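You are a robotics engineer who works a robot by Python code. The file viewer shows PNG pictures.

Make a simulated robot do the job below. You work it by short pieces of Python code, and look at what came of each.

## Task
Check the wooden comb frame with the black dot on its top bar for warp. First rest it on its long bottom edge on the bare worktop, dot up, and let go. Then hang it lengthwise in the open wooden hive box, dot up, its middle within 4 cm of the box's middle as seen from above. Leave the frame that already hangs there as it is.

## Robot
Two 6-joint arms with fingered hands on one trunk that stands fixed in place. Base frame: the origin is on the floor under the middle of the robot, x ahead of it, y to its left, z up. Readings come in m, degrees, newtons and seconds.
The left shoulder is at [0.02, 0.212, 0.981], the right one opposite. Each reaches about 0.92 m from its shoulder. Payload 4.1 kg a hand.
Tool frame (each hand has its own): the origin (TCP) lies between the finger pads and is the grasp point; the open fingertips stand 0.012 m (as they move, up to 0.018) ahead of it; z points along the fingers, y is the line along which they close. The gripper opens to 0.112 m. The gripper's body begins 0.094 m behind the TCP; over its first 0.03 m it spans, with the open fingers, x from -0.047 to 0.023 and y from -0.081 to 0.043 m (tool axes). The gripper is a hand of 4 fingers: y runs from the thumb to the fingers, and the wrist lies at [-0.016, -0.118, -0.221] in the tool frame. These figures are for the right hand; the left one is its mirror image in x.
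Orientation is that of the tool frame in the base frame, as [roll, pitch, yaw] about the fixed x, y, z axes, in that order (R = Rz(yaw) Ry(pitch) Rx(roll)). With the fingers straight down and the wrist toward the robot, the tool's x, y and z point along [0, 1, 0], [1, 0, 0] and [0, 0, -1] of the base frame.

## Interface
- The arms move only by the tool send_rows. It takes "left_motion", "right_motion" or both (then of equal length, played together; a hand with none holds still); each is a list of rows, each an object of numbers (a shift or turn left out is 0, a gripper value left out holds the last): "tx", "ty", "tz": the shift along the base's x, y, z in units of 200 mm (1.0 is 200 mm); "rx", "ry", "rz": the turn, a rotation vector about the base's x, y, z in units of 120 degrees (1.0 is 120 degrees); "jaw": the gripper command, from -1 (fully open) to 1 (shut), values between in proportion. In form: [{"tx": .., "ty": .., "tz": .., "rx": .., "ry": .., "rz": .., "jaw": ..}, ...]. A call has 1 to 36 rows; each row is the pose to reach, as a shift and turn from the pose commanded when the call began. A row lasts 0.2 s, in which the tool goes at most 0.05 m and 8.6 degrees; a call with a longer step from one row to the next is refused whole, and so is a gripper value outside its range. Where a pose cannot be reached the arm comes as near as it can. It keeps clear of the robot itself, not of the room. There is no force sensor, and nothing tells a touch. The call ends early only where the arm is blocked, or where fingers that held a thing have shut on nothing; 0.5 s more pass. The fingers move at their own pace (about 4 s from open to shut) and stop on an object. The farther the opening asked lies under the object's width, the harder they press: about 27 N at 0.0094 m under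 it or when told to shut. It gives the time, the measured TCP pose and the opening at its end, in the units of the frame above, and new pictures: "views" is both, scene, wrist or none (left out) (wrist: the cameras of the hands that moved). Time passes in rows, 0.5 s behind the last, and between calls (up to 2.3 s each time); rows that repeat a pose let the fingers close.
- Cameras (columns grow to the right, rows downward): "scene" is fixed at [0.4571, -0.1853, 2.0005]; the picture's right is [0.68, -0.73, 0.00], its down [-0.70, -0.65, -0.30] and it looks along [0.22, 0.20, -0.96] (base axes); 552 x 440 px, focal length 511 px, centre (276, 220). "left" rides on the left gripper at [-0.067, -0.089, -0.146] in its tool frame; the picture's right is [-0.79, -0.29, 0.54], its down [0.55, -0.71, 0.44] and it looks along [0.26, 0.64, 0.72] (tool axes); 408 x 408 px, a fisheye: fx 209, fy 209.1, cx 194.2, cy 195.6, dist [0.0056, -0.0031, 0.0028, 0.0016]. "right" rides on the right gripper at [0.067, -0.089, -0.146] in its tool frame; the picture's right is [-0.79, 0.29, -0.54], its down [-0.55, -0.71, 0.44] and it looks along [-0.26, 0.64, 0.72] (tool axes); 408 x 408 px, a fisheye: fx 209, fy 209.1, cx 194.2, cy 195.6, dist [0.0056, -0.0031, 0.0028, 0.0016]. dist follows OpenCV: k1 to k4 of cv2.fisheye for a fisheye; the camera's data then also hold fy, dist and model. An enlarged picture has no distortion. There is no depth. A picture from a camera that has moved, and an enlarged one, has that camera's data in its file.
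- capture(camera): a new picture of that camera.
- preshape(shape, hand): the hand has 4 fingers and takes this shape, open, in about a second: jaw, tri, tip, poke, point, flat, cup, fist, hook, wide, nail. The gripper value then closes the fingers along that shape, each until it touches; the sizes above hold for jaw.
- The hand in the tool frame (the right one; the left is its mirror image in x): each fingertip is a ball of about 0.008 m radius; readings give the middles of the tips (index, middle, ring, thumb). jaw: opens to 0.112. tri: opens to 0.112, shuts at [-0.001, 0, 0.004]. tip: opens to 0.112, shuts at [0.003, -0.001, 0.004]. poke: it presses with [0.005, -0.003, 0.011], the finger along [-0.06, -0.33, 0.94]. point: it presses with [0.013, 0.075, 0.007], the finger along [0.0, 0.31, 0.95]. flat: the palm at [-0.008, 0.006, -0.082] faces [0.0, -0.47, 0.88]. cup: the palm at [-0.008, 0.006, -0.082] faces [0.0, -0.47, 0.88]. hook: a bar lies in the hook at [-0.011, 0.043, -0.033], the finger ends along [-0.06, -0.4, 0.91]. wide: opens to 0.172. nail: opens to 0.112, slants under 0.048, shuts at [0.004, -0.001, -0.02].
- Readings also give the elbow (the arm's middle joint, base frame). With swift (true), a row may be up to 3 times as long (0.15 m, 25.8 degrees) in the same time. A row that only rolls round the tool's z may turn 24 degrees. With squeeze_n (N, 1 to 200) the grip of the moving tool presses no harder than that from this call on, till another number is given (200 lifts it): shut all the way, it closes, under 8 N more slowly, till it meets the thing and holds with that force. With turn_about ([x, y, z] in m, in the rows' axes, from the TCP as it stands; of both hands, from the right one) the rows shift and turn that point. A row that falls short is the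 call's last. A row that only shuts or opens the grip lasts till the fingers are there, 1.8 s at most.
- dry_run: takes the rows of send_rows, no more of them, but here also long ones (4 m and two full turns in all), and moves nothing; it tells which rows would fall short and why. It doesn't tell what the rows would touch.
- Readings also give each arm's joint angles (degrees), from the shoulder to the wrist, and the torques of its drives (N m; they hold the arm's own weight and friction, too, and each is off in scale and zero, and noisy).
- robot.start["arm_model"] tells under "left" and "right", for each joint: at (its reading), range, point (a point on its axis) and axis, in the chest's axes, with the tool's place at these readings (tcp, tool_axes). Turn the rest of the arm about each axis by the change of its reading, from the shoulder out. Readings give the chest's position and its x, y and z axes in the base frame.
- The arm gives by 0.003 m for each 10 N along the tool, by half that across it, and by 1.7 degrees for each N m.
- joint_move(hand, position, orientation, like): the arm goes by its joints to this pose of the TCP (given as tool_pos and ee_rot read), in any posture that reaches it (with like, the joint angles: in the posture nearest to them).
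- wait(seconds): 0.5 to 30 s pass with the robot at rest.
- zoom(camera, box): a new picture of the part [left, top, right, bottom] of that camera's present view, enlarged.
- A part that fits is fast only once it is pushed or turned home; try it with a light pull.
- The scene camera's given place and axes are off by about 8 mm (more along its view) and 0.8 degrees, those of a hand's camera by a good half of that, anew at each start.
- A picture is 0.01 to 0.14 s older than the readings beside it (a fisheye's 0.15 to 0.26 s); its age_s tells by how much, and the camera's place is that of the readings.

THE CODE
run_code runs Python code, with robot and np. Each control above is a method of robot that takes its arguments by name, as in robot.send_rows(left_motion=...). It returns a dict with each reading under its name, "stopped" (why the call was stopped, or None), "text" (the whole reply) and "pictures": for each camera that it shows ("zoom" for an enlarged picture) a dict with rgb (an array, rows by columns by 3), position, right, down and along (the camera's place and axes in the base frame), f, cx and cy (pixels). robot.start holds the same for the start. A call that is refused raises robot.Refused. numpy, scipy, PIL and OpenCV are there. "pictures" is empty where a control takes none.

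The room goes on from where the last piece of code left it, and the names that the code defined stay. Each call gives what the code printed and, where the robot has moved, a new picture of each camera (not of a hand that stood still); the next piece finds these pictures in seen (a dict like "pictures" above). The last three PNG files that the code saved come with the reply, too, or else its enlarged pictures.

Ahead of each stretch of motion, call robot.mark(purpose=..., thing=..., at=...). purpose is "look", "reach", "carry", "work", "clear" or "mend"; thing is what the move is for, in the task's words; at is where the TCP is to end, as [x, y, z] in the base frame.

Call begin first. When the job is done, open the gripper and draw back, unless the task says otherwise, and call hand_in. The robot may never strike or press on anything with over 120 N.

Request:
begin()

```text
The code runs in /workdir/runs/start0.
clock: 0.0
left_tool_pos: [0.3092, 0.0874, 1.2877]
left_ee_rot: [-179.9, 0.2, 82.4]
left_grip_width: 0.1117
left_shape: jaw
left_fingertips: [[-0.0117, 0.0628, 0.0044], [0.0113, 0.0649, 0.0037], [0.0338, 0.0639, -0.0005], [0.0002, -0.0635, 0.002]]
left_joint angles: [-65.8, 0.7, 0.0, 85.8, -38.7, 89.1, 50.6]
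left_joint torques: [-1.66, -1.74, 0.51, -5.22, -1.33, -0.75, -0.01]
left_elbow: [0.0364, 0.3034, 1.3425]
right_tool_pos: [0.3336, -0.206, 1.3018]
right_ee_rot: [180.0, 0.0, 82.4]
right_grip_width: 0.1117
right_shape: jaw
right_fingertips: [[0.0123, 0.063, 0.0034], [-0.0108, 0.0639, 0.0038], [-0.034, 0.0642, 0.0], [-0.0004, -0.0636, 0.0018]]
right_joint angles: [-54.0, -4.0, 0.0, 82.5, -43.6, 94.4, 48.4]
right_joint torques: [-1.96, -0.55, -0.13, -5.38, -1.51, -0.74, 0.05]
right_elbow: [0.0263, -0.3342, 1.3345]
chest position: [0.0002, -0.0007, 0.9798]
chest axes: [[1.0, 0.0, 0.0], [0.0, 1.0, 0.0], [0.0, 0.0, 1.0]]
at 0 s; pictures: scene, right, left
```

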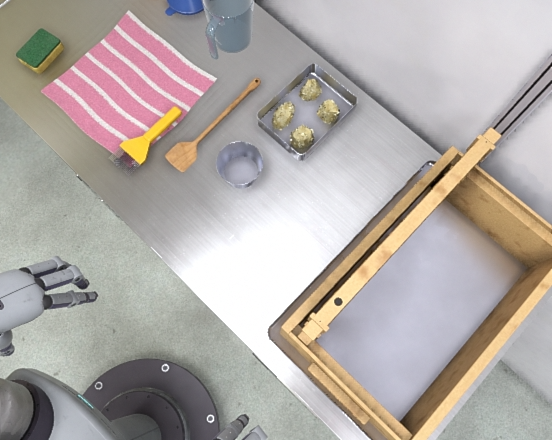

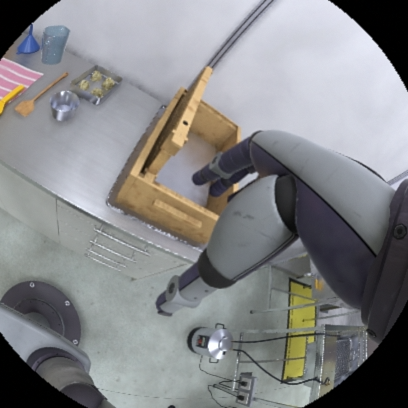

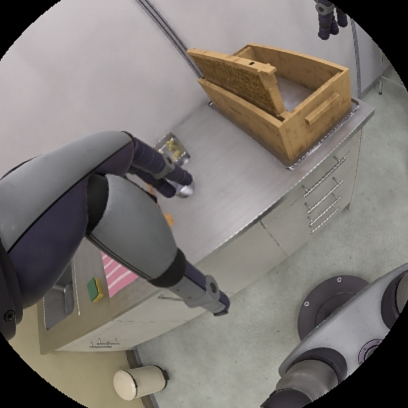

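```python
import json
print(robot.start.keys())
print(robot.start['arm_model'])
for k,v in robot.start['pictures'].items(): print(k,{a:b for a,b in v.items() if a!='rgb'})
from PIL import Image
Z={}
Z['s1']=robot.zoom(camera='scene',box=[260,110,552,440])['pictures']['zoom']
Z['l1']=robot.zoom(camera='left',box=[180,20,370,180])['pictures']['zoom']
Z['r1']=robot.zoom(camera='right',box=[90,55,260,255])['pictures']['zoom']
for k,v in Z.items(): print(k,v['rgb'].shape,{a:b for a,b in v.items() if a!='rgb'})
```

```text
dict_keys(['stopped', 'text', 'clock', 'left_tool_pos', 'left_ee_rot', 'left_grip_width', 'left_shape', 'left_fingertips', 'left_joint angles', 'left_joint torques', 'left_elbow', 'right_tool_pos', 'right_ee_rot', 'right_grip_width', 'right_shape', 'right_fingertips', 'right_joint angles', 'right_joint torques', 'right_elbow', 'chest position', 'chest axes', 'pictures', 'arm_model'])
{'left': {'at': [-65.8, 0.72, 0.0, 85.75, -38.69, 89.08, 50.65], 'range': [[-129.0, 129.0], [-84.0, 118.0], [0.0, 0.0], [2.0, 147.0], [-164.0, 164.0], [-115.0, 115.0], [-172.0, 172.0]], 'point': [[0.02, 0.1566, -0.1514], [0.02, 0.2119, 0.0], [0.0206, 0.249, 0.1053], [0.0368, 0.3042, 0.362], [0.0727, 0.2436, 0.4286], [0.1943, 0.1186, 0.5283], [0.2361, 0.113, 0.4724]], 'axis': [[0.0, 0.3429, 0.9394], [0.9122, 0.385, -0.1405], [0.0, 0.0, 0.0], [0.9122, 0.385, -0.1405], [-0.4091, 0.8341, -0.37], [0.6962, 0.5474, 0.4644], [-0.5964, 0.0809, 0.7986]], 'slides': [False, False, False, False, False, False, False], 'tcp': [0.3093, 0.0863, 0.307], 'tool_axes': [[0.1324, 0.9912, -0.0016], [0.9912, -0.1324, 0.0001], [-0.0002, -0.0016, -1.0]]}, 'right': {'at': [-53.97, -4.0, 0.0, 82.46, -43.58, 94.37, 48.41], 'range': [[-129.0, 129.0], [-84.0, 118.0], [0.0, 0.0], [2.0, 147.0], [-164.0, 164.0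], [-115.0, 115.0], [-172.0, 172.0]], 'point': [[0.02, -0.1566, -0.1514], [0.02, -0.2119, 0.0], [0.0154, -0.256, 0.1025], [0.026, -0.3323, 0.354], [0.0736, -0.2893, 0.4268], [0.2152, -0.2064, 0.5427], [0.257, -0.2119, 0.4868]], 'axis': [[0.0, 0.3429, -0.9394], [-0.8087, 0.5526, 0.2017], [0.0, 0.0, 0.0], [-0.8087, 0.5526, 0.2017], [0.5764, 0.6757, 0.4596], [-0.5047, 0.7366, -0.4502], [0.5969, -0.079, -0.7984]], 'slides': [False, False, False, False, False, False, False], 'tcp': [0.3346, -0.2055, 0.3214], 'tool_axes': [[0.1315, 0.9913, 0.0002], [0.9913, -0.1315, 0.0004], [0.0004, 0.0002, -1.0]]}}
scene {'position': array([ 0.4571, -0.1853,  2.0005]), 'right': array([ 0.6822, -0.7312,  0.    ]), 'down': array([-0.6983, -0.6516, -0.2963]), 'along': array([ 0.2166,  0.2021, -0.9551]), 'f': 511.3, 'cx': 276.0, 'cy': 220.0, 'age_s': 0.065}
right {'position': array([ 0.256 , -0.1288,  1.4478]), 'right': array([ 0.1798, -0.8234,  0.5382]), 'down': array([-0.7776, -0.4541, -0.4349]), 'along': array([ 0.6024, -0.3404, -0.7219]), 'f': 209.0, 'cx': 194.2, 'cy': 195.6, 'fy': 209.1, 'dist': array([ 0.0056, -0.0031,  0.0028,  0.0016]), 'model': 'fisheye', 'age_s': 0.248}
left {'position': array([0.2135, 0.0321, 1.4343]), 'right': array([-0.3897, -0.7489, -0.536 ]), 'down': array([-0.6323,  0.6407, -0.4356]), 'along': array([ 0.6697,  0.1691, -0.7231]), 'f': 209.0, 'cx': 194.2, 'cy': 195.6, 'fy': 209.1, 'dist': array([ 0.0056, -0.0031,  0.0028,  0.0016]), 'model': 'fisheye', 'age_s': 0.24}
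s1 (440, 552, 3) {'position': array([ 0.4571, -0.1853,  2.0005]), 'right': array([ 0.6822, -0.7312,  0.    ]), 'down': array([-0.6983, -0.6516, -0.2963]), 'along': array([ 0.2166,  0.2021, -0.9551]), 'f': 681.7, 'cx': 184.0, 'cy': 146.7, 'age_s': 0.065}
l1 (408, 408, 3) {'position': array([0.2135, 0.0321, 1.4343]), 'right': array([-0.3897, -0.7489, -0.536 ]), 'down': array([-0.6323,  0.6407, -0.4356]), 'along': array([ 0.6697,  0.1691, -0.7231]), 'f': 182.6, 'cx': 16.2, 'cy': 391.4, 'age_s': 0.24}
r1 (408, 408, 3) {'position': array([ 0.256 , -0.1288,  1.4478]), 'right': array([ 0.1798, -0.8234,  0.5382]), 'down': array([-0.7776, -0.4541, -0.4349]), 'along': array([ 0.6024, -0.3404, -0.7219]), 'f': 338.7, 'cx': 249.3, 'cy': 299.7, 'age_s': 0.248}
at 0 s; pictures: 002_zoom.png, 003_zoom.png, 004_zoom.png
```

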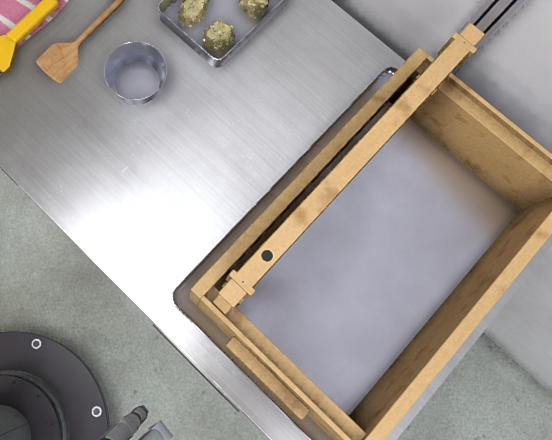

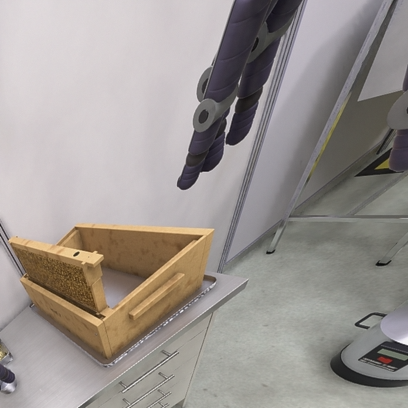

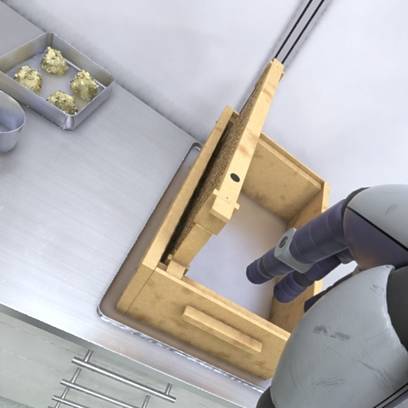

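```python
def zoom(cam,box,name,scale=2):
    p=robot.zoom(camera=cam,box=box)['pictures']['zoom']; Z[name]=p
    im=Image.fromarray(p['rgb']); im=im.resize((im.width*scale,im.height*scale),Image.LANCZOS); im.save(name+'.png')
    print(name,{a:b for a,b in p.items() if a in('f','cx','cy')})
    return p
zoom('left',[180,35,300,135],'l2')
zoom('right',[120,60,240,200],'r2')
zoom('scene',[265,260,385,380],'s2')
```

```text
l2 {'f': 509.3, 'cx': 43.1, 'cy': 556.6}
r2 {'f': 498.2, 'cx': 247.5, 'cy': 396.7}
s2 {'f': 1874.7, 'cx': 96.3, 'cy': -146.7}
at 0 s; pictures: l2.png, r2.png, s2.png
```

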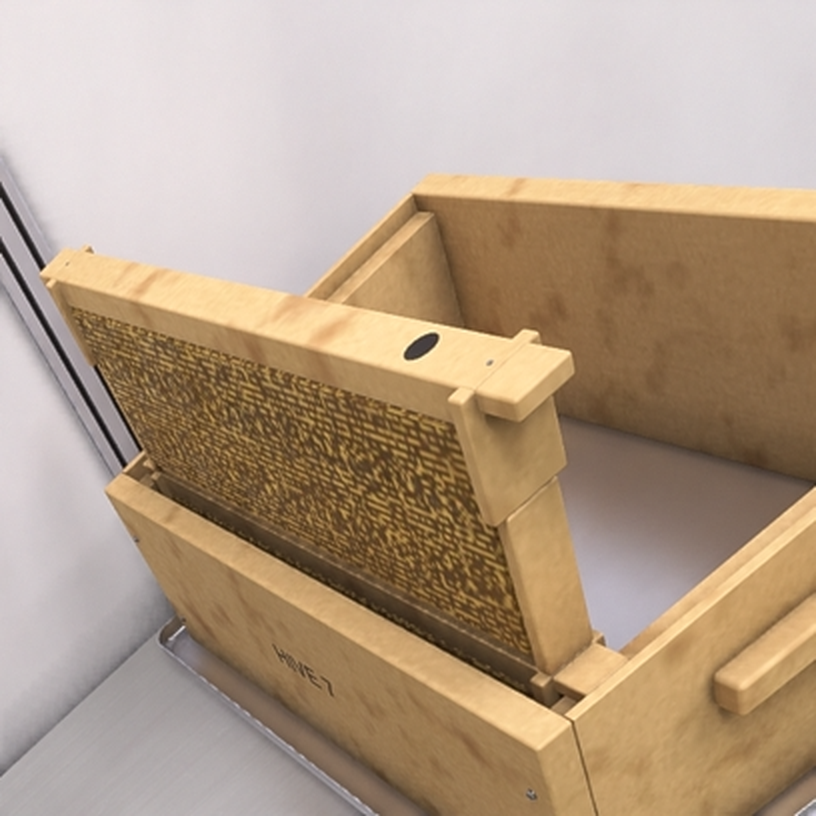

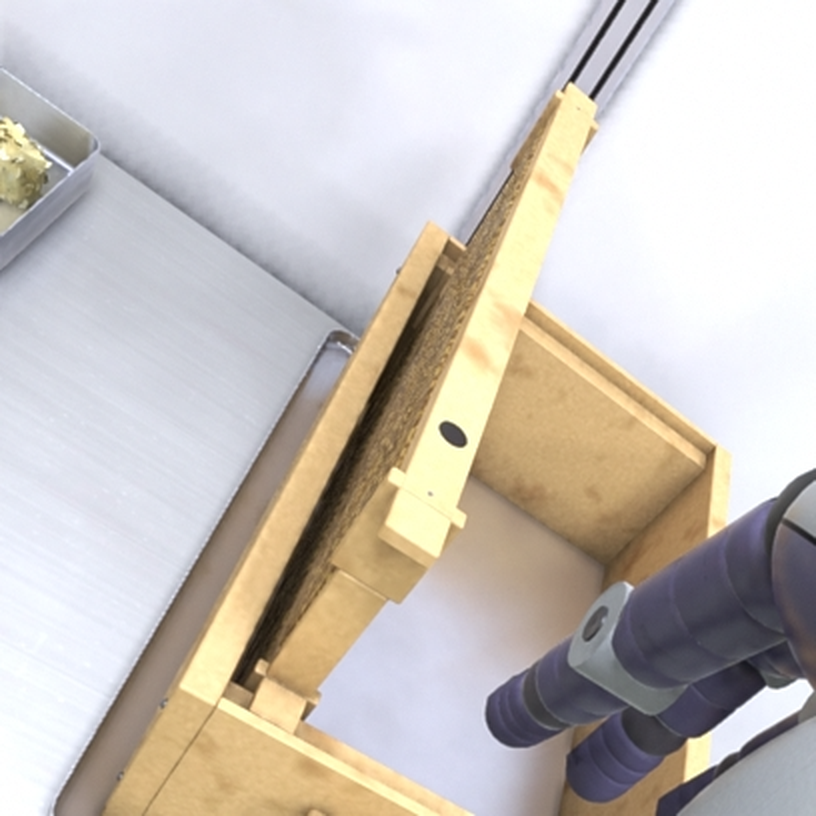

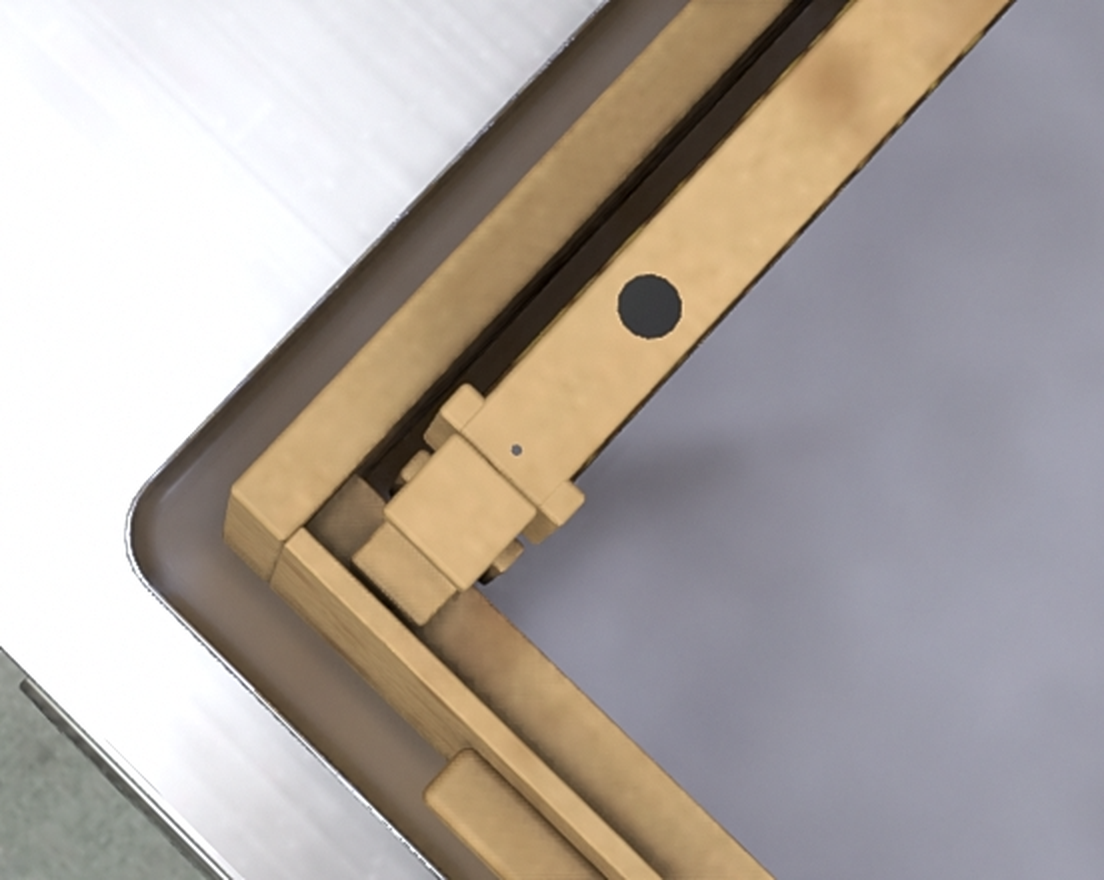

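```python
zoom('scene',[415,110,535,206],'s3')
zoom('left',[180,38,230,88],'l3')
zoom('right',[170,58,225,113],'r3')
```

```text
s3 {'f': 2343.4, 'cx': -636.1, 'cy': 504.2}
l3 {'f': 1069.6, 'cx': 133.9, 'cy': 1012.2}
r3 {'f': 1129.9, 'cx': 182.2, 'cy': 878.5}
at 0 s; pictures: s3.png, l3.png, r3.png
```

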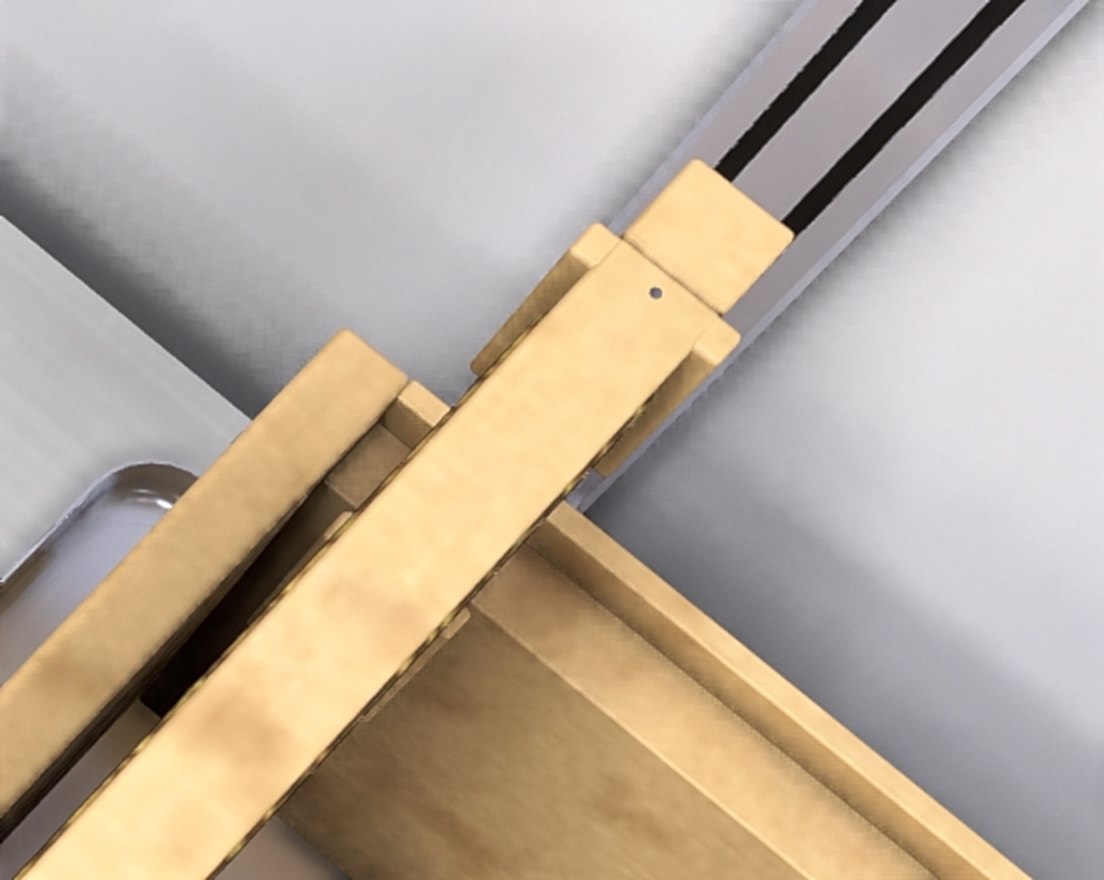

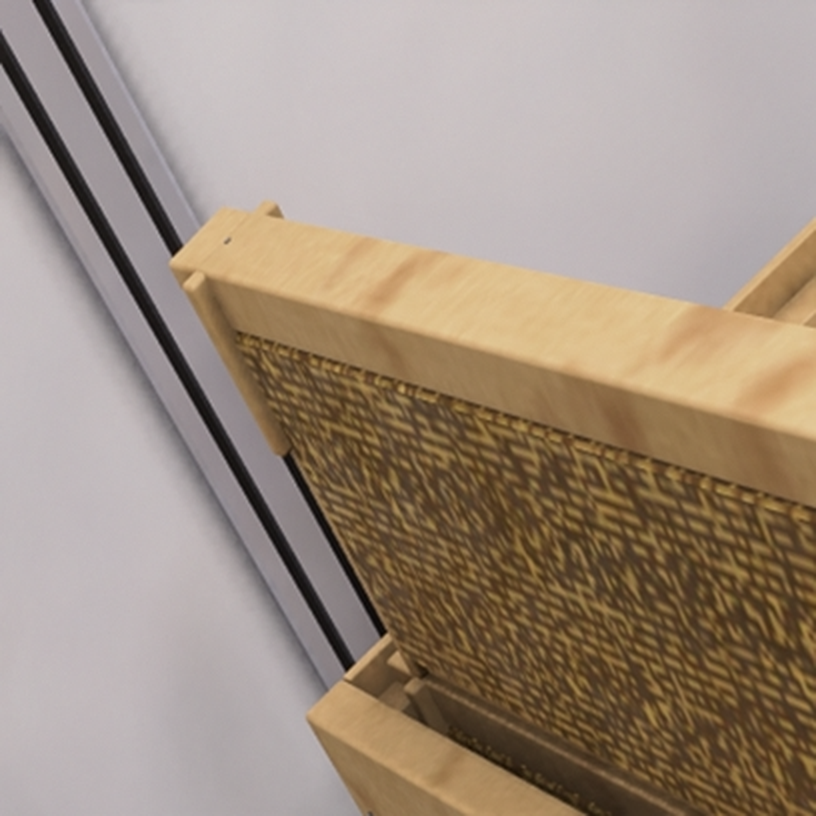

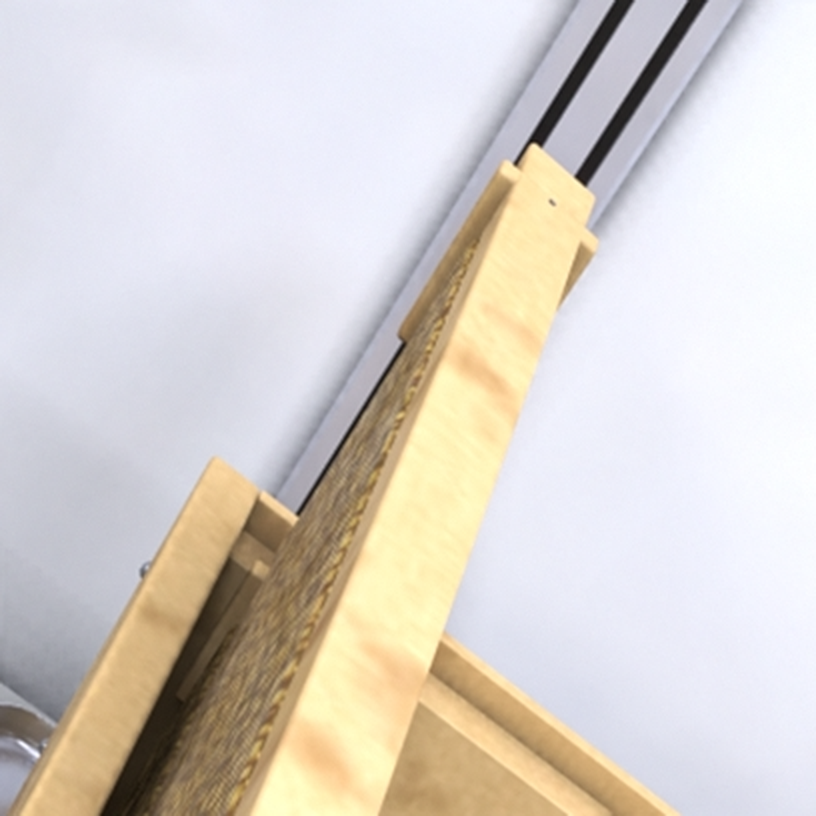

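```python
zoom('left',[265,50,385,175],'l4')
zoom('right',[100,150,220,270],'r4')
zoom('scene',[330,200,552,440],'s4')
```

```text
l4 {'f': 199.8, 'cx': -20.8, 'cy': 428.4}
r4 {'f': 639.7, 'cx': 324.4, 'cy': 152.0}
s4 {'f': 937.4, 'cx': 46.0, 'cy': 36.7}
at 0 s; pictures: l4.png, r4.png, s4.png
```

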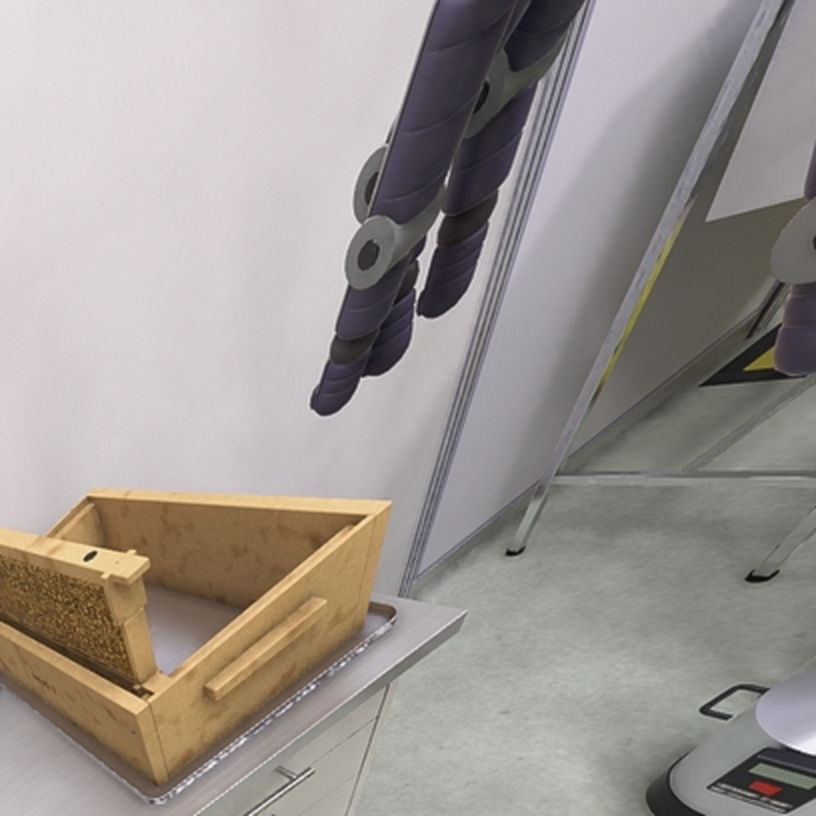

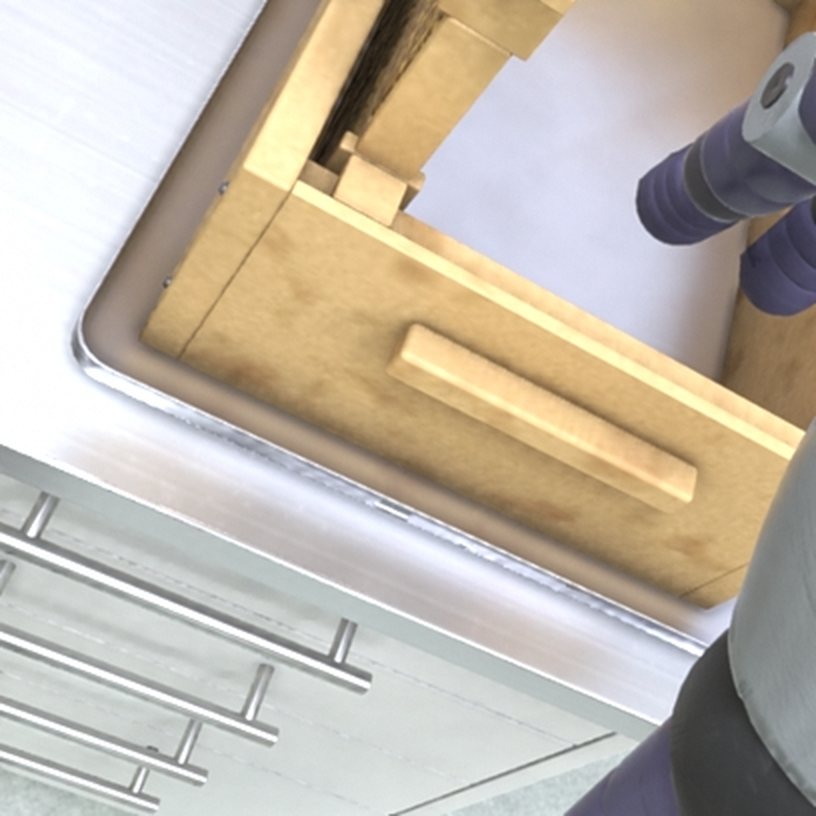

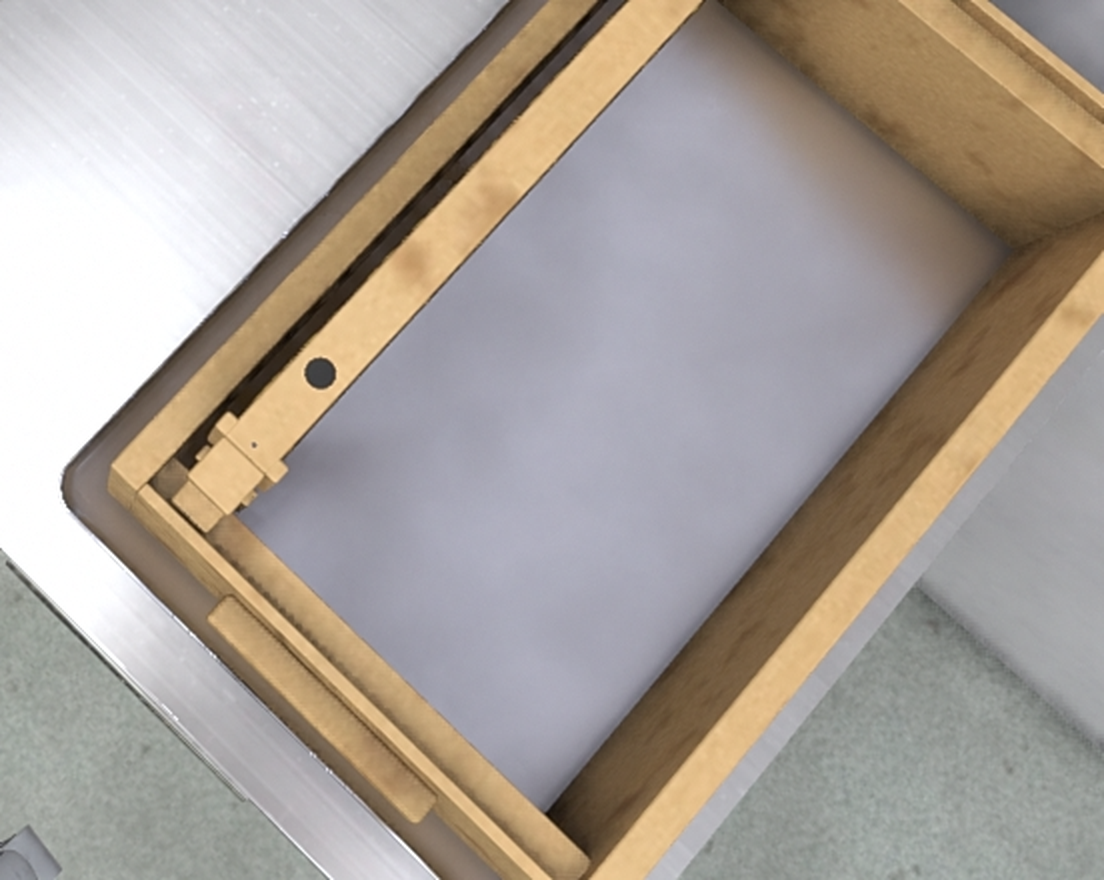

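```python
from scipy.spatial.transform import Rotation as Rot
from scipy.optimize import least_squares
np.set_printoptions(precision=4,suppress=True,linewidth=150)
def ray(name,u,v,s=2):
    p=Z[name]; 
    d=p['along']+p['right']*((u/s)-p['cx'])/p['f']+p['down']*((v/s)-p['cy'])/p['f']
    return np.array(p['position']),d/np.linalg.norm(d)
def tri(obs):
    A=np.zeros((3,3));b=np.zeros(3);R=[]
    for n,u,v in obs:
        o,d=ray(n,u,v);M=np.eye(3)-np.outer(d,d);A+=M;b+=M@o;R.append((o,M))
    x=np.linalg.solve(A,b)
    return x,[round(float(np.linalg.norm(M@(x-o))),4) for o,M in R]
OBS={
'dot':[('s2',650,306),('l2',421,346),('r2',453,434)],
'nail_n':[('s2',516.5,450),('l2',489.5,363),('r2',430,493.5)],
'nail_f':[('s3',656,293),('l3',227.5,240.5),('r3',552,202.5)],
'box_nl':[('s2',232,487),('l2',538,752),('r4',246,167)],
'box_fl':[('s3',345,329),('l3',307,714),('r3',216,457)],
'seam_nl':[('s2',286,539),('l2',570,714),('r4',291,190)],
'bot_nl':[('s2',224,538),('r4',141,338),('l4',162,788)],
'box_fr':[('l2',427,175),('r2',731,452)],
'lug_nl':[('s2',385,508),('l2',518,403),('r2',385,524)],
'lug_nr':[('s2',465,582),('l2',571,351),('r2',437,558)],
'lug_fl':[('s3',695,158),('r3',532,143),('l3',171,263)],
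'lug_fr':[('s3',795,236),('r3',596,194),('l3',222,209)],
}
for k,o in OBS.items(): print(k,*tri(o))
zoom('scene',[30,60,330,300],'s5')
zoom('left',[320,55,380,130],'l5')
zoom('right',[0,50,130,160],'r5')
```

```text
dot [ 0.6036 -0.1819  1.2153] [0.0036, 0.0004, 0.0032]
nail_n [ 0.5625 -0.1811  1.2157] [0.0034, 0.0, 0.0034]
nail_f [ 0.9789 -0.1882  1.2118] [0.0038, 0.0027, 0.0015]
box_nl [ 0.5271 -0.1375  1.0842] [0.0053, 0.0004, 0.0053]
box_fl [ 1.0142 -0.1454  1.0789] [0.0051, 0.0032, 0.0021]
seam_nl [ 0.5261 -0.1547  1.0886] [0.0046, 0.0009, 0.0046]
bot_nl [ 0.5252 -0.1381  0.945 ] [0.0062, 0.0046, 0.0036]
box_fr [ 1.0031 -0.4404  1.0821] [0.0006, 0.0006]
lug_nl [ 0.5351 -0.1697  1.2147] [0.0041, 0.0005, 0.0036]
lug_nr [ 0.535  -0.1916  1.2151] [0.004, 0.0003, 0.0038]
lug_fl [ 1.0068 -0.1775  1.2109] [0.0043, 0.0014, 0.0034]
lug_fr [ 1.0066 -0.1997  1.2113] [0.0032, 0.001, 0.0023]
s5 {'f': 937.4, 'cx': 452.0, 'cy': 293.3}
l5 {'f': 471.5, 'cx': -336.5, 'cy': 572.9}
r5 {'f': 207.4, 'cx': 444.6, 'cy': 444.6}
at 0 s; pictures: s5.png, l5.png, r5.png
```

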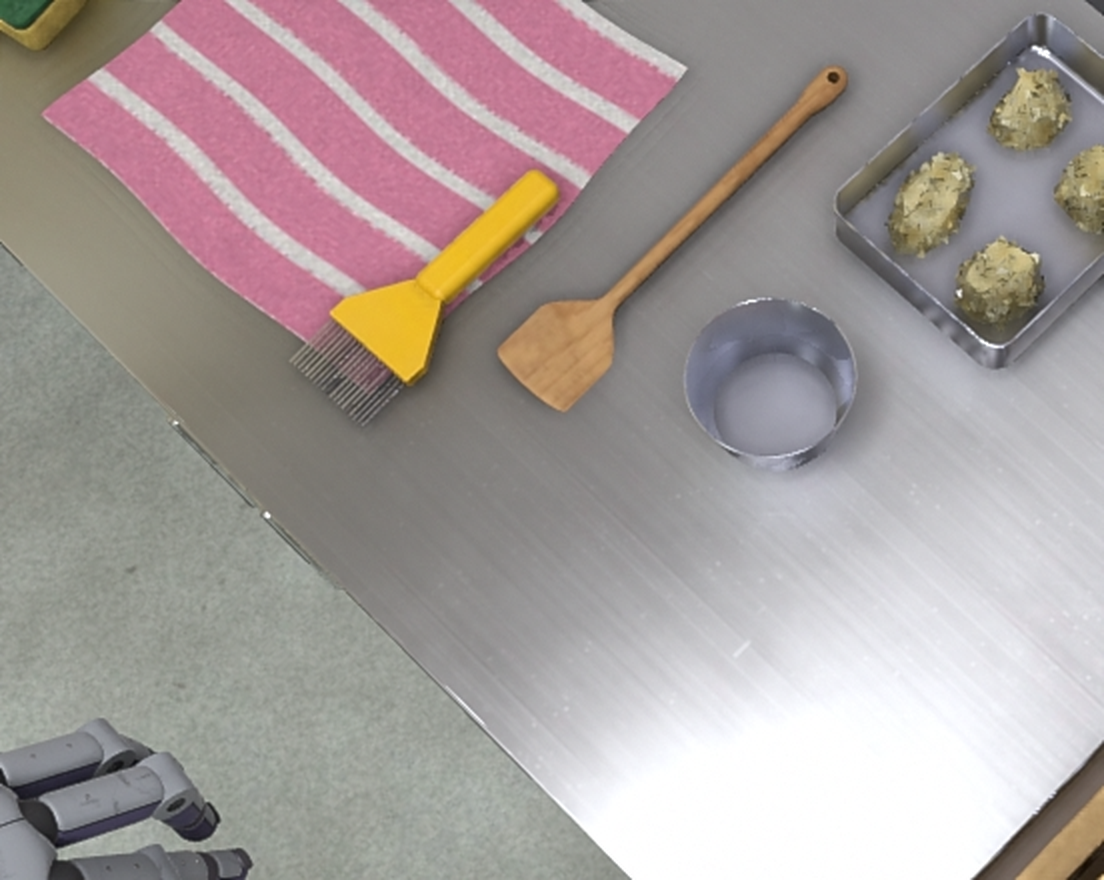

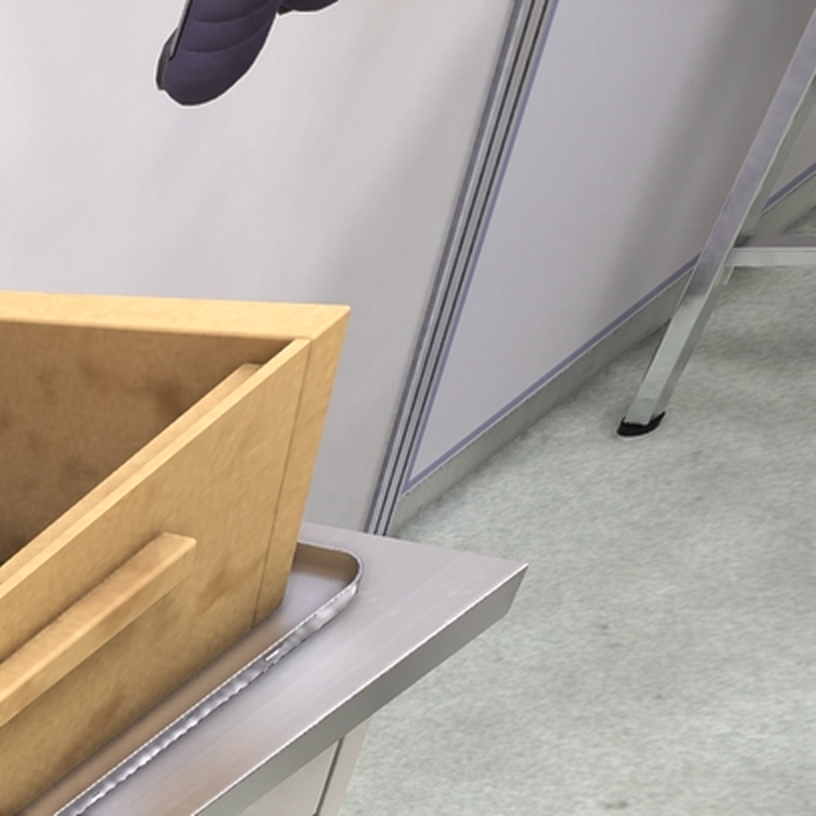

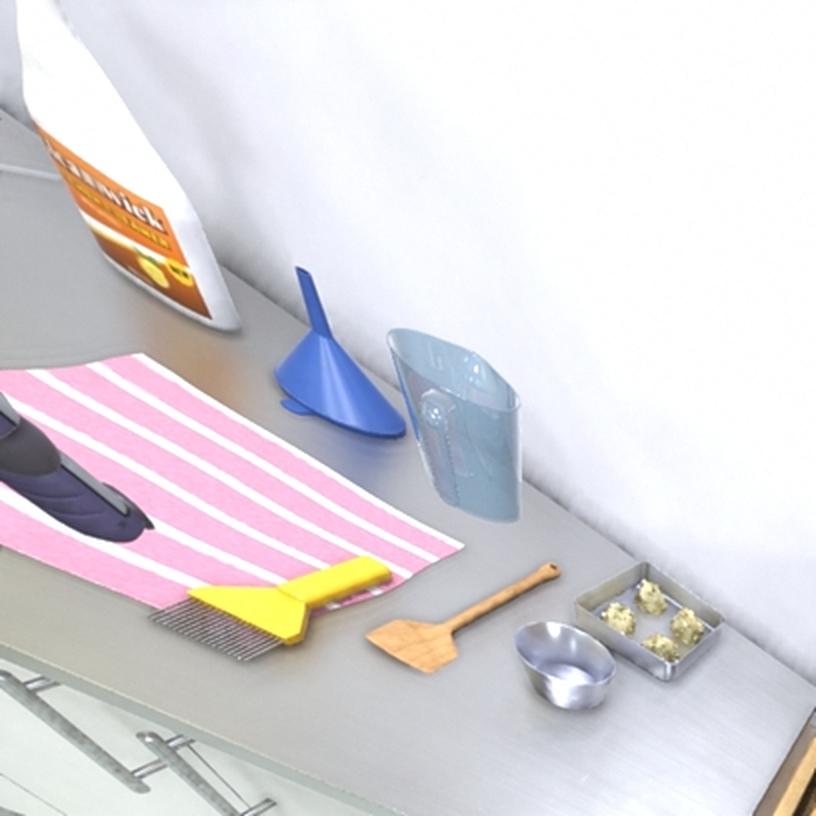

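```python
OBS.update({
'cloth':[('s5',686,68),('r5',464,546)],
'sp_hole':[('s5',833,77),('r5',550,569)],
'sp_c1':[('s5',498,351),('r5',366,636)],
'sp_c2':[('s5',564,411),('r5',432,673)],
'box_nr':[('l5',350,306),('l4',392,501)],
'bot_nr':[('l5',281,608),('r4',708,609)],
'hand_r':[('l5',196,541),('r4',693,499),('s4',420,815)],
})
del OBS['hand_r']
def camof(n): return n[0]
def proj(name,X,dc,s=2):
    p=Z[name]; R=np.stack([p['right'],p['down'],p['along']],1)
    R2=R@Rot.from_rotvec(dc[3:]).as_matrix(); o=p['position']+R@dc[:3]
    c=R2.T@(X-o)
    return s*np.array([c[0]/c[2]*p['f']+p['cx'],c[1]/c[2]*p['f']+p['cy']]),c
LEVEL=[['dot','nail_n','nail_f','lug_nl','lug_nr','lug_fl','lug_fr'],['box_nl','box_fl','box_fr','box_nr'],['bot_nl','bot_nr']]
VERT=[('box_nl','bot_nl'),('box_nr','bot_nr')]
def BA(OBS,init={}):
    keys=list(OBS); X0=[init[k] if k in init else tri(OBS[k])[0] for k in keys]
    def res(x):
        D={'s':x[:6],'l':x[6:12],'r':x[12:18]}; P=dict(zip(keys,x[18:].reshape(-1,3))); r=[]
        for k in keys:
            w=1 if k in('dot','nail_n','nail_f') else 0.4
            for n,u,v in OBS[k]:
                uv,c=proj(n,P[k],D[camof(n)]); r+=list(w*(uv-[u,v]))
        r+=list(D['s']/np.array([.005,.005,.009]+[np.radians(.5)]*3))
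        for c in 'lr': r+=list(D[c]/np.array([.003,.003,.005]+[np.radians(.3)]*3))
        for L in LEVEL:
            for k in L[1:]: r.append((P[k][2]-P[L[0]][2])/.0004)
        for a,b in VERT: r+=list((P[a]-P[b])[:2]/.0007)
        return np.array(r)
    s=least_squares(res,np.r_[np.zeros(18),np.ravel(X0)],x_scale=0.001)
    x=s.x; D={'s':x[:6],'l':x[6:12],'r':x[12:18]}; P=dict(zip(keys,x[18:].reshape(-1,3)))
    cov=np.linalg.inv(s.jac.T@s.jac); sd=np.sqrt(np.diag(cov))[18:].reshape(-1,3)
    print('cost',s.cost)
    for c in D: print(c,D[c][:3],np.degrees(D[c][3:]))
    for k,e in zip(keys,sd): print(k,P[k],e,[np.round(proj(n,P[k],D[camof(n)])[0]-[u,v],1).tolist() for n,u,v in OBS[k]])
    return D,P
D,P=BA(OBS,{'box_nr':np.array([.52,-.435,1.083])})
def cray(name,u,v,s=2):
    p=Z[name]; dc=D[name[0]]; R=np.stack([p['right'],p['down'],p['along']],1)
    R2=R@Rot.from_rotvec(dc[3:]).as_matrix(); o=p['position']+R@dc[:3]
    d=R2@np.array([(u/s-p['cx'])/p['f'],(v/s-p['cy'])/p['f'],1]); return o,d/np.linalg.norm(d)
def onz(name,u,v,z,s=2):
    o,d=cray(name,u,v,s); return o+d*(z-o[2])/d[2]
Z['s0']=robot.start['pictures']['scene']
for nm,uv in dict(edge1=(0,97),edge2=(170,266),edge3=(340,436),back1=(255,2),back2=(440,152),bowl=(241,170),pan1=(301,160),pan2=(356,106),tray1=(269,333),tray2=(427,162)).items(): print(nm,onz('s0',*uv,0.94,1))
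```

```text
cost 15.3823606383486
s [ 0.0031 -0.0006  0.0054] [-0.2512  0.3858 -0.2981]
l [ 0.001   0.0008 -0.0015] [ 0.0192 -0.1407 -0.1611]
r [-0.0001 -0.001  -0.0024] [-0.0089  0.0057  0.346 ]
dot [ 0.6097 -0.1857  1.2123] [0.0051 0.003  0.0044] [[0.3, -0.3], [0.5, 0.6], [-0.2, 0.5]]
nail_n [ 0.5686 -0.185   1.2124] [0.0046 0.0029 0.0043] [[-0.1, -0.6], [0.6, -0.3], [-0.3, 0.5]]
nail_f [ 0.9831 -0.1907  1.2124] [0.0098 0.0037 0.0044] [[0.1, 0.1], [0.2, 0.4], [0.2, -0.2]]
box_nl [ 0.5334 -0.1411  1.0781] [0.0047 0.0029 0.006 ] [[0.6, 1.1], [-0.3, -2.3], [-1.4, -1.1]]
box_fl [ 1.0197 -0.148   1.0782] [0.0107 0.0037 0.006 ] [[0.4, 0.4], [-0.7, 0.6], [-0.1, 0.1]]
seam_nl [ 0.533  -0.1587  1.0807] [0.0046 0.0029 0.0061] [[-0.6, 0.7], [0.8, 3.4], [2.7, -2.5]]
bot_nl [ 0.5335 -0.1413  0.9332] [0.0049 0.003  0.008 ] [[-0.1, -1.2], [-0.4, 3.4], [-3.5, -0.5]]
box_fr [ 1.0159 -0.4465  1.0781] [0.0115 0.0068 0.006 ] [[0.0, -0.2], [-0.3, -0.1]]
lug_nl [ 0.5409 -0.1733  1.2121] [0.0044 0.0029 0.0044] [[-0.8, 1.7], [-2.6, -1.9], [0.5, -1.3]]
lug_nr [ 0.5411 -0.1954  1.2122] [0.0044 0.003  0.0044] [[-0.1, 2.6], [-2.0, 0.0], [0.5, -3.3]]
lug_fl [ 1.0104 -0.1798  1.2122] [0.0102 0.0037 0.0044] [[0.2, 1.4], [0.9, -0.9], [-2.4, 0.0]]
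lug_fr [ 1.0105 -0.2022  1.2122] [0.0102 0.0039 0.0044] [[-1.2, -1.7], [-0.7, 1.6], [0.6, -3.0]]
cloth [0.8622 0.3722 0.9329] [0.0098 0.0077 0.0106] [[0.3, 0.1], [-0.4, -0.1]]
sp_hole [0.9222 0.299  0.9339] [0.0108 0.007  0.0109] [[-0.9, -0.4], [1.5, 0.5]]
sp_c1 [0.6408 0.3113 0.9415] [0.0067 0.0065 0.01  ] [[-0.1, -0.0], [0.1, 0.0]]
sp_c2 [0.6427 0.256  0.9341] [0.0068 0.006  0.0104] [[1.0, 0.3], [-1.3, -0.3]]
box_nr [ 0.529  -0.4402  1.0782] [0.0049 0.0062 0.006 ] [[-0.0, 0.9], [-0.1, 0.3]]
bot_nr [ 0.529  -0.44    0.9331] [0.005  0.0062 0.008 ] [[0.5, -2.1], [-1.1, -0.2]]
edge1 [0.4799 0.698  0.94  ]
edge2 [0.4755 0.1211 0.94  ]
edge3 [ 0.4705 -0.3565  0.94  ]
back1 [1.0781 0.4533 0.94  ]
back2 [ 1.0724 -0.131   0.94  ]
bowl [0.7329 0.1646 0.94  ]
pan1 [0.8424 0.0838 0.94  ]
pan2 [1.0305 0.0826 0.94  ]
tray1 [ 0.5177 -0.1248  0.94  ]
tray2 [ 1.033  -0.1248  0.94  ]
at 0 s; pictures: none, as the robot has not moved
```

```python
AM=robot.start['arm_model']; CH=np.array(robot.start['chest position'])
def fk(q,h='right',pts=False):
    m=AM[h]; R=np.eye(3); t=np.zeros(3); J=[]
    for i in range(7):
        p=np.array(m['point'][i]); J.append(R@p+t+CH)
        if i==2: continue
        a=np.array(m['axis'][i]); a/=np.linalg.norm(a)
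        Ri=Rot.from_rotvec(a*np.radians(q[i]-m['at'][i])).as_matrix()
        t=R@(p-Ri@p)+t; R=R@Ri
    T=np.array(m['tool_axes']).T
    out=(R@np.array(m['tcp'])+t+CH, R@T)
    return out+(np.array(J),) if pts else out
IDX=[0,1,3,4,5,6]
def ik(p,R,q0,h='right'):
    rg=np.array(AM[h]['range'])[IDX]
    def full(x):
        q=np.zeros(7); q[IDX]=x; return q
    def r(x):
        pp,RR=fk(full(x),h); return np.r_[(pp-p)*1000,np.degrees(Rot.from_matrix(RR@R.T).as_rotvec())*3]
    s=least_squares(r,np.clip(np.array(q0)[IDX],rg[:,0]+.01,rg[:,1]-.01),bounds=(rg[:,0],rg[:,1]),max_nfev=60)
    return full(s.x),np.linalg.norm(s.fun)
def Rg(a,sg=1,yaw=-0.8):
    a=np.radians(a); y=np.array([0,sg,0.]); z=np.array([np.sin(a),0,-np.cos(a)]); 
    return Rot.from_euler('z',yaw,degrees=True).as_matrix()@np.stack([np.cross(y,z),y,z],1)
q0=np.array(robot.start['right_joint angles'])
rng=np.random.default_rng(0)
def allik(p,R,h='right',n=10):
    rg=np.array(AM[h]['range']); S=[];best=1e9
    for i in range(n):
        q,e=ik(p,R,q0 if i==0 else rng.uniform(rg[:,0],rg[:,1]),h); best=min(best,e)
        if e<0.5 and not any(np.abs(q-s).max()<2 for s in S): S.append(q)
    return S,best
import time;t=time.time()
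for sg in(1,-1):
  for a in(45,55,60,65,70):
    S,b=allik(np.array([.776,-.188,1.198]),Rg(a,sg),n=6); print(sg,a,round(b,1),[s.round(0).tolist() for s in S])
print(time.time()-t)
zoom('left',[240,52,290,102],'l6')
zoom('left',[255,90,305,140],'l7')
zoom('right',[135,125,195,185],'r6')
```

```text
1 45 35.9 []
1 55 14.6 []
1 60 4.1 []
1 65 0.0 [[2.0, 44.0, 0.0, 42.0, -140.0, -47.0, 39.0], [-9.0, 49.0, 0.0, 18.0, 22.0, 58.0, -117.0]]
1 70 0.0 [[2.0, 39.0, 0.0, 57.0, -128.0, -38.0, 23.0], [-8.0, 42.0, 0.0, 34.0, 29.0, 47.0, -127.0]]
-1 45 20.7 []
-1 55 0.7 []
-1 60 0.0 [[-24.0, 52.0, 0.0, 49.0, -84.0, 69.0, 154.0], [-22.0, 62.0, 0.0, 2.0, 109.0, -75.0, -65.0]]
-1 65 0.0 [[-23.0, 48.0, 0.0, 60.0, -91.0, 67.0, 166.0], [-22.0, 53.0, 0.0, 25.0, 102.0, -68.0, -47.0]]
-1 70 0.0 [[-23.0, 50.0, 0.0, 34.0, 96.0, -65.0, -35.0]]
2.6941726207733154
l6 {'f': 998.6, 'cx': -214.3, 'cy': 895.2}
l7 {'f': 1195.1, 'cx': -366.9, 'cy': 740.3}
r6 {'f': 1313.6, 'cx': 400.1, 'cy': 474.2}
at 0 s; pictures: l6.png, l7.png, r6.png
```

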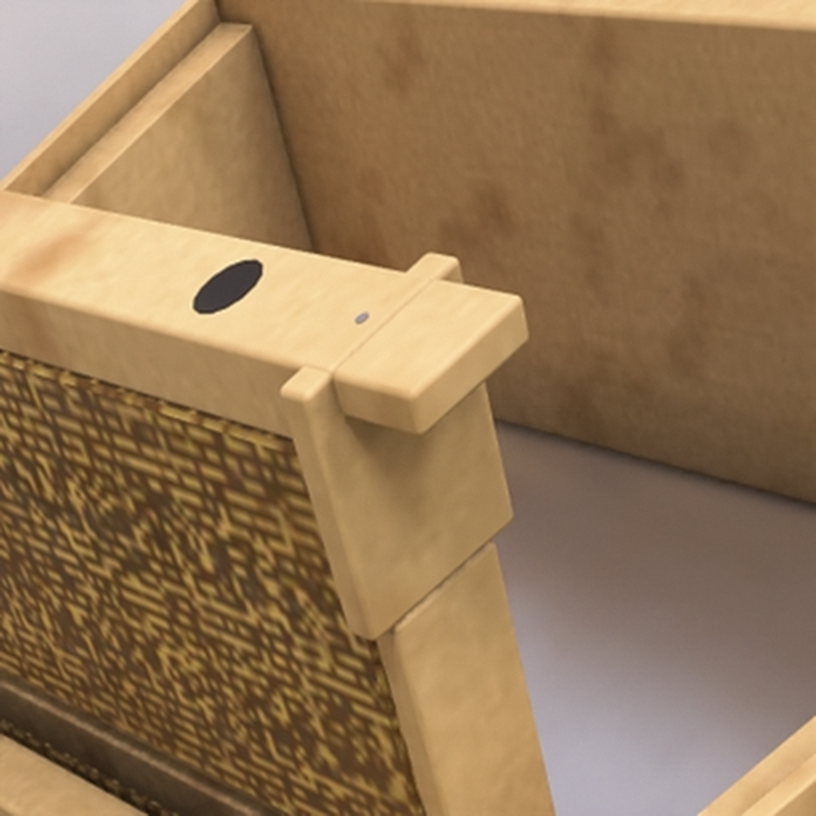

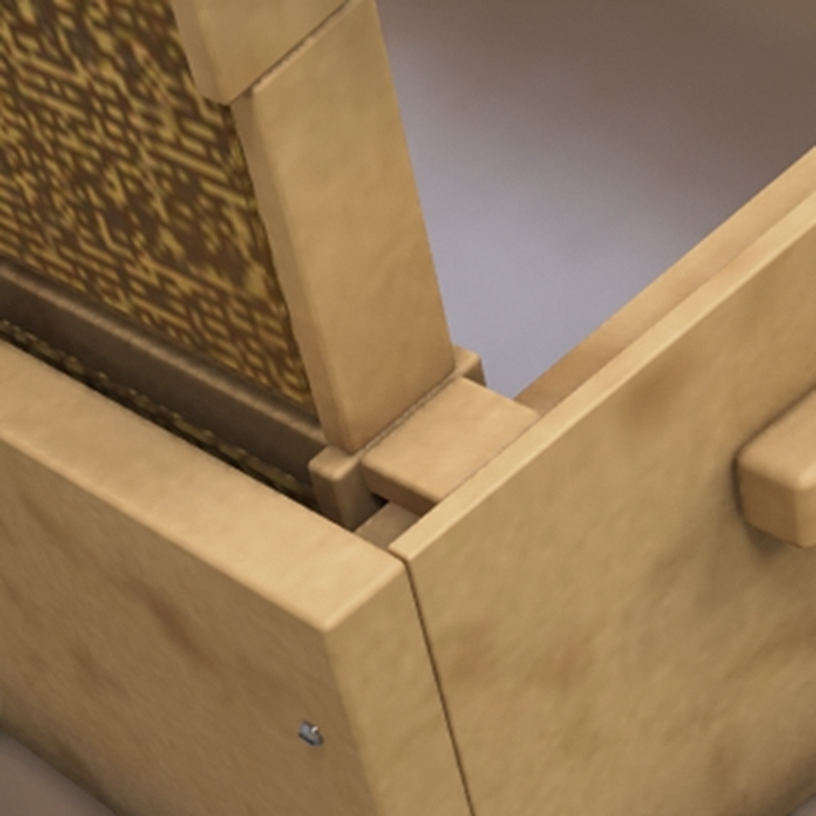

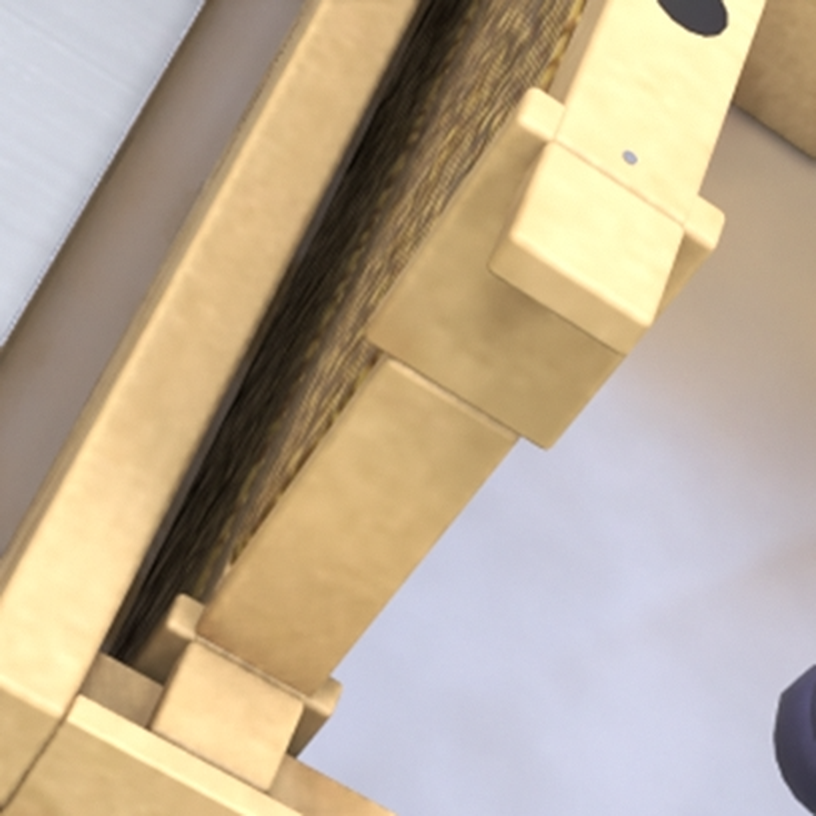

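```python
def ctri(obs):
    A=np.zeros((3,3));b=np.zeros(3);R=[]
    for n,u,v in obs:
        o,d=cray(n,u,v);M=np.eye(3)-np.outer(d,d);A+=M;b+=M@o;R.append((o,M))
    x=np.linalg.solve(A,b)
    return x,[round(float(np.linalg.norm(M@(x-o))),4) for o,M in R]
def ony(name,u,v,y,s=2):
    o,d=cray(name,u,v,s); return o+d*(y-o[1])/d[1]
for k,o in dict(nail=[('l6',362,318),('r6',629.5,157.5)],sh_tl=[('l6',300,400),('r6',517,120)],sh_tr=[('l6',459,259),('r6',715,247)],
  sh_bl=[('l6',372,641),('r6',365,337)],sh_br=[('l6',514,514),('r6',546,451)],
  foot_l=[('l7',351,454),('r6',196,631)],foot_r=[('l7',457,368),('r6',311,697)],
  lug_bl=[('l6',419,435),('r6',487,268)],lug_br=[('l6',528,340),('r6',624,355)],
  low_sh=[('l7',330,480),('r6',166,626)],low_shr=[('l7',480,356),('r6',328,715)],
  ledge=[('r6',101,653),('s2',358,476)]).items(): print(k,*ctri(o))
print('bar top edge',onz('l6',150,328,1.2124),onz('l6',150,221,1.2124))
print('bar bottom',ony('l6',170,398,-0.1733),ony('l6',10,351,-0.1738))
print('ledge far',ctri([('s3',324,482),('r3',231,555)]))
for z in (1.066,):
    print(onz('s2',358,476,z),onz('s2',772,878,z),onz('s4',590,860,z),onz('s3',324,482,z),onz('s3',472,600,z),onz('s3',806,878,z))
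print('rim in',onz('s2',303,528,1.078),onz('s2',660,878,1.078),onz('s3',398,397,1.078),onz('s3',548,517,1.078))
```

```text
nail [ 0.5691 -0.1851  1.2124] [0.0, 0.0]
sh_tl [ 0.5659 -0.1685  1.2102] [0.0005, 0.0005]
sh_tr [ 0.5643 -0.202   1.2108] [0.0001, 0.0001]
sh_bl [ 0.5649 -0.1681  1.1594] [0.0002, 0.0002]
sh_br [ 0.5624 -0.2009  1.161 ] [0.0004, 0.0004]
foot_l [ 0.5648 -0.1728  1.0765] [0.0002, 0.0002]
foot_r [ 0.5638 -0.1963  1.0767] [0.0001, 0.0001]
lug_bl [ 0.542  -0.1734  1.2041] [0.0002, 0.0002]
lug_br [ 0.5418 -0.1961  1.2037] [0.0, 0.0]
low_sh [ 0.565  -0.1679  1.0741] [0.0006, 0.0006]
low_shr [ 0.5624 -0.2004  1.0762] [0.0002, 0.0002]
ledge [ 0.5573 -0.1607  1.0671] [0.0003, 0.0003]
bar top edge [ 0.6194 -0.1734  1.2124] [ 0.6515 -0.1967  1.2124]
bar bottom [ 0.6206 -0.1733  1.1974] [ 0.683  -0.1738  1.1974]
ledge far (array([ 0.9942, -0.1663,  1.0677]), [0.0001, 0.0001])
[ 0.5574 -0.1609  1.066 ] [ 0.5554 -0.2957  1.066 ] [ 0.5541 -0.4232  1.066 ] [ 0.9951 -0.1662  1.066 ] [ 0.9952 -0.2059  1.066 ] [ 0.9931 -0.295   1.066 ]
rim in [ 0.538  -0.1599  1.078 ] [ 0.5363 -0.2751  1.078 ] [ 1.0149 -0.1659  1.078 ] [ 1.0146 -0.206   1.078 ]
at 0 s; pictures: none, as the robot has not moved
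```

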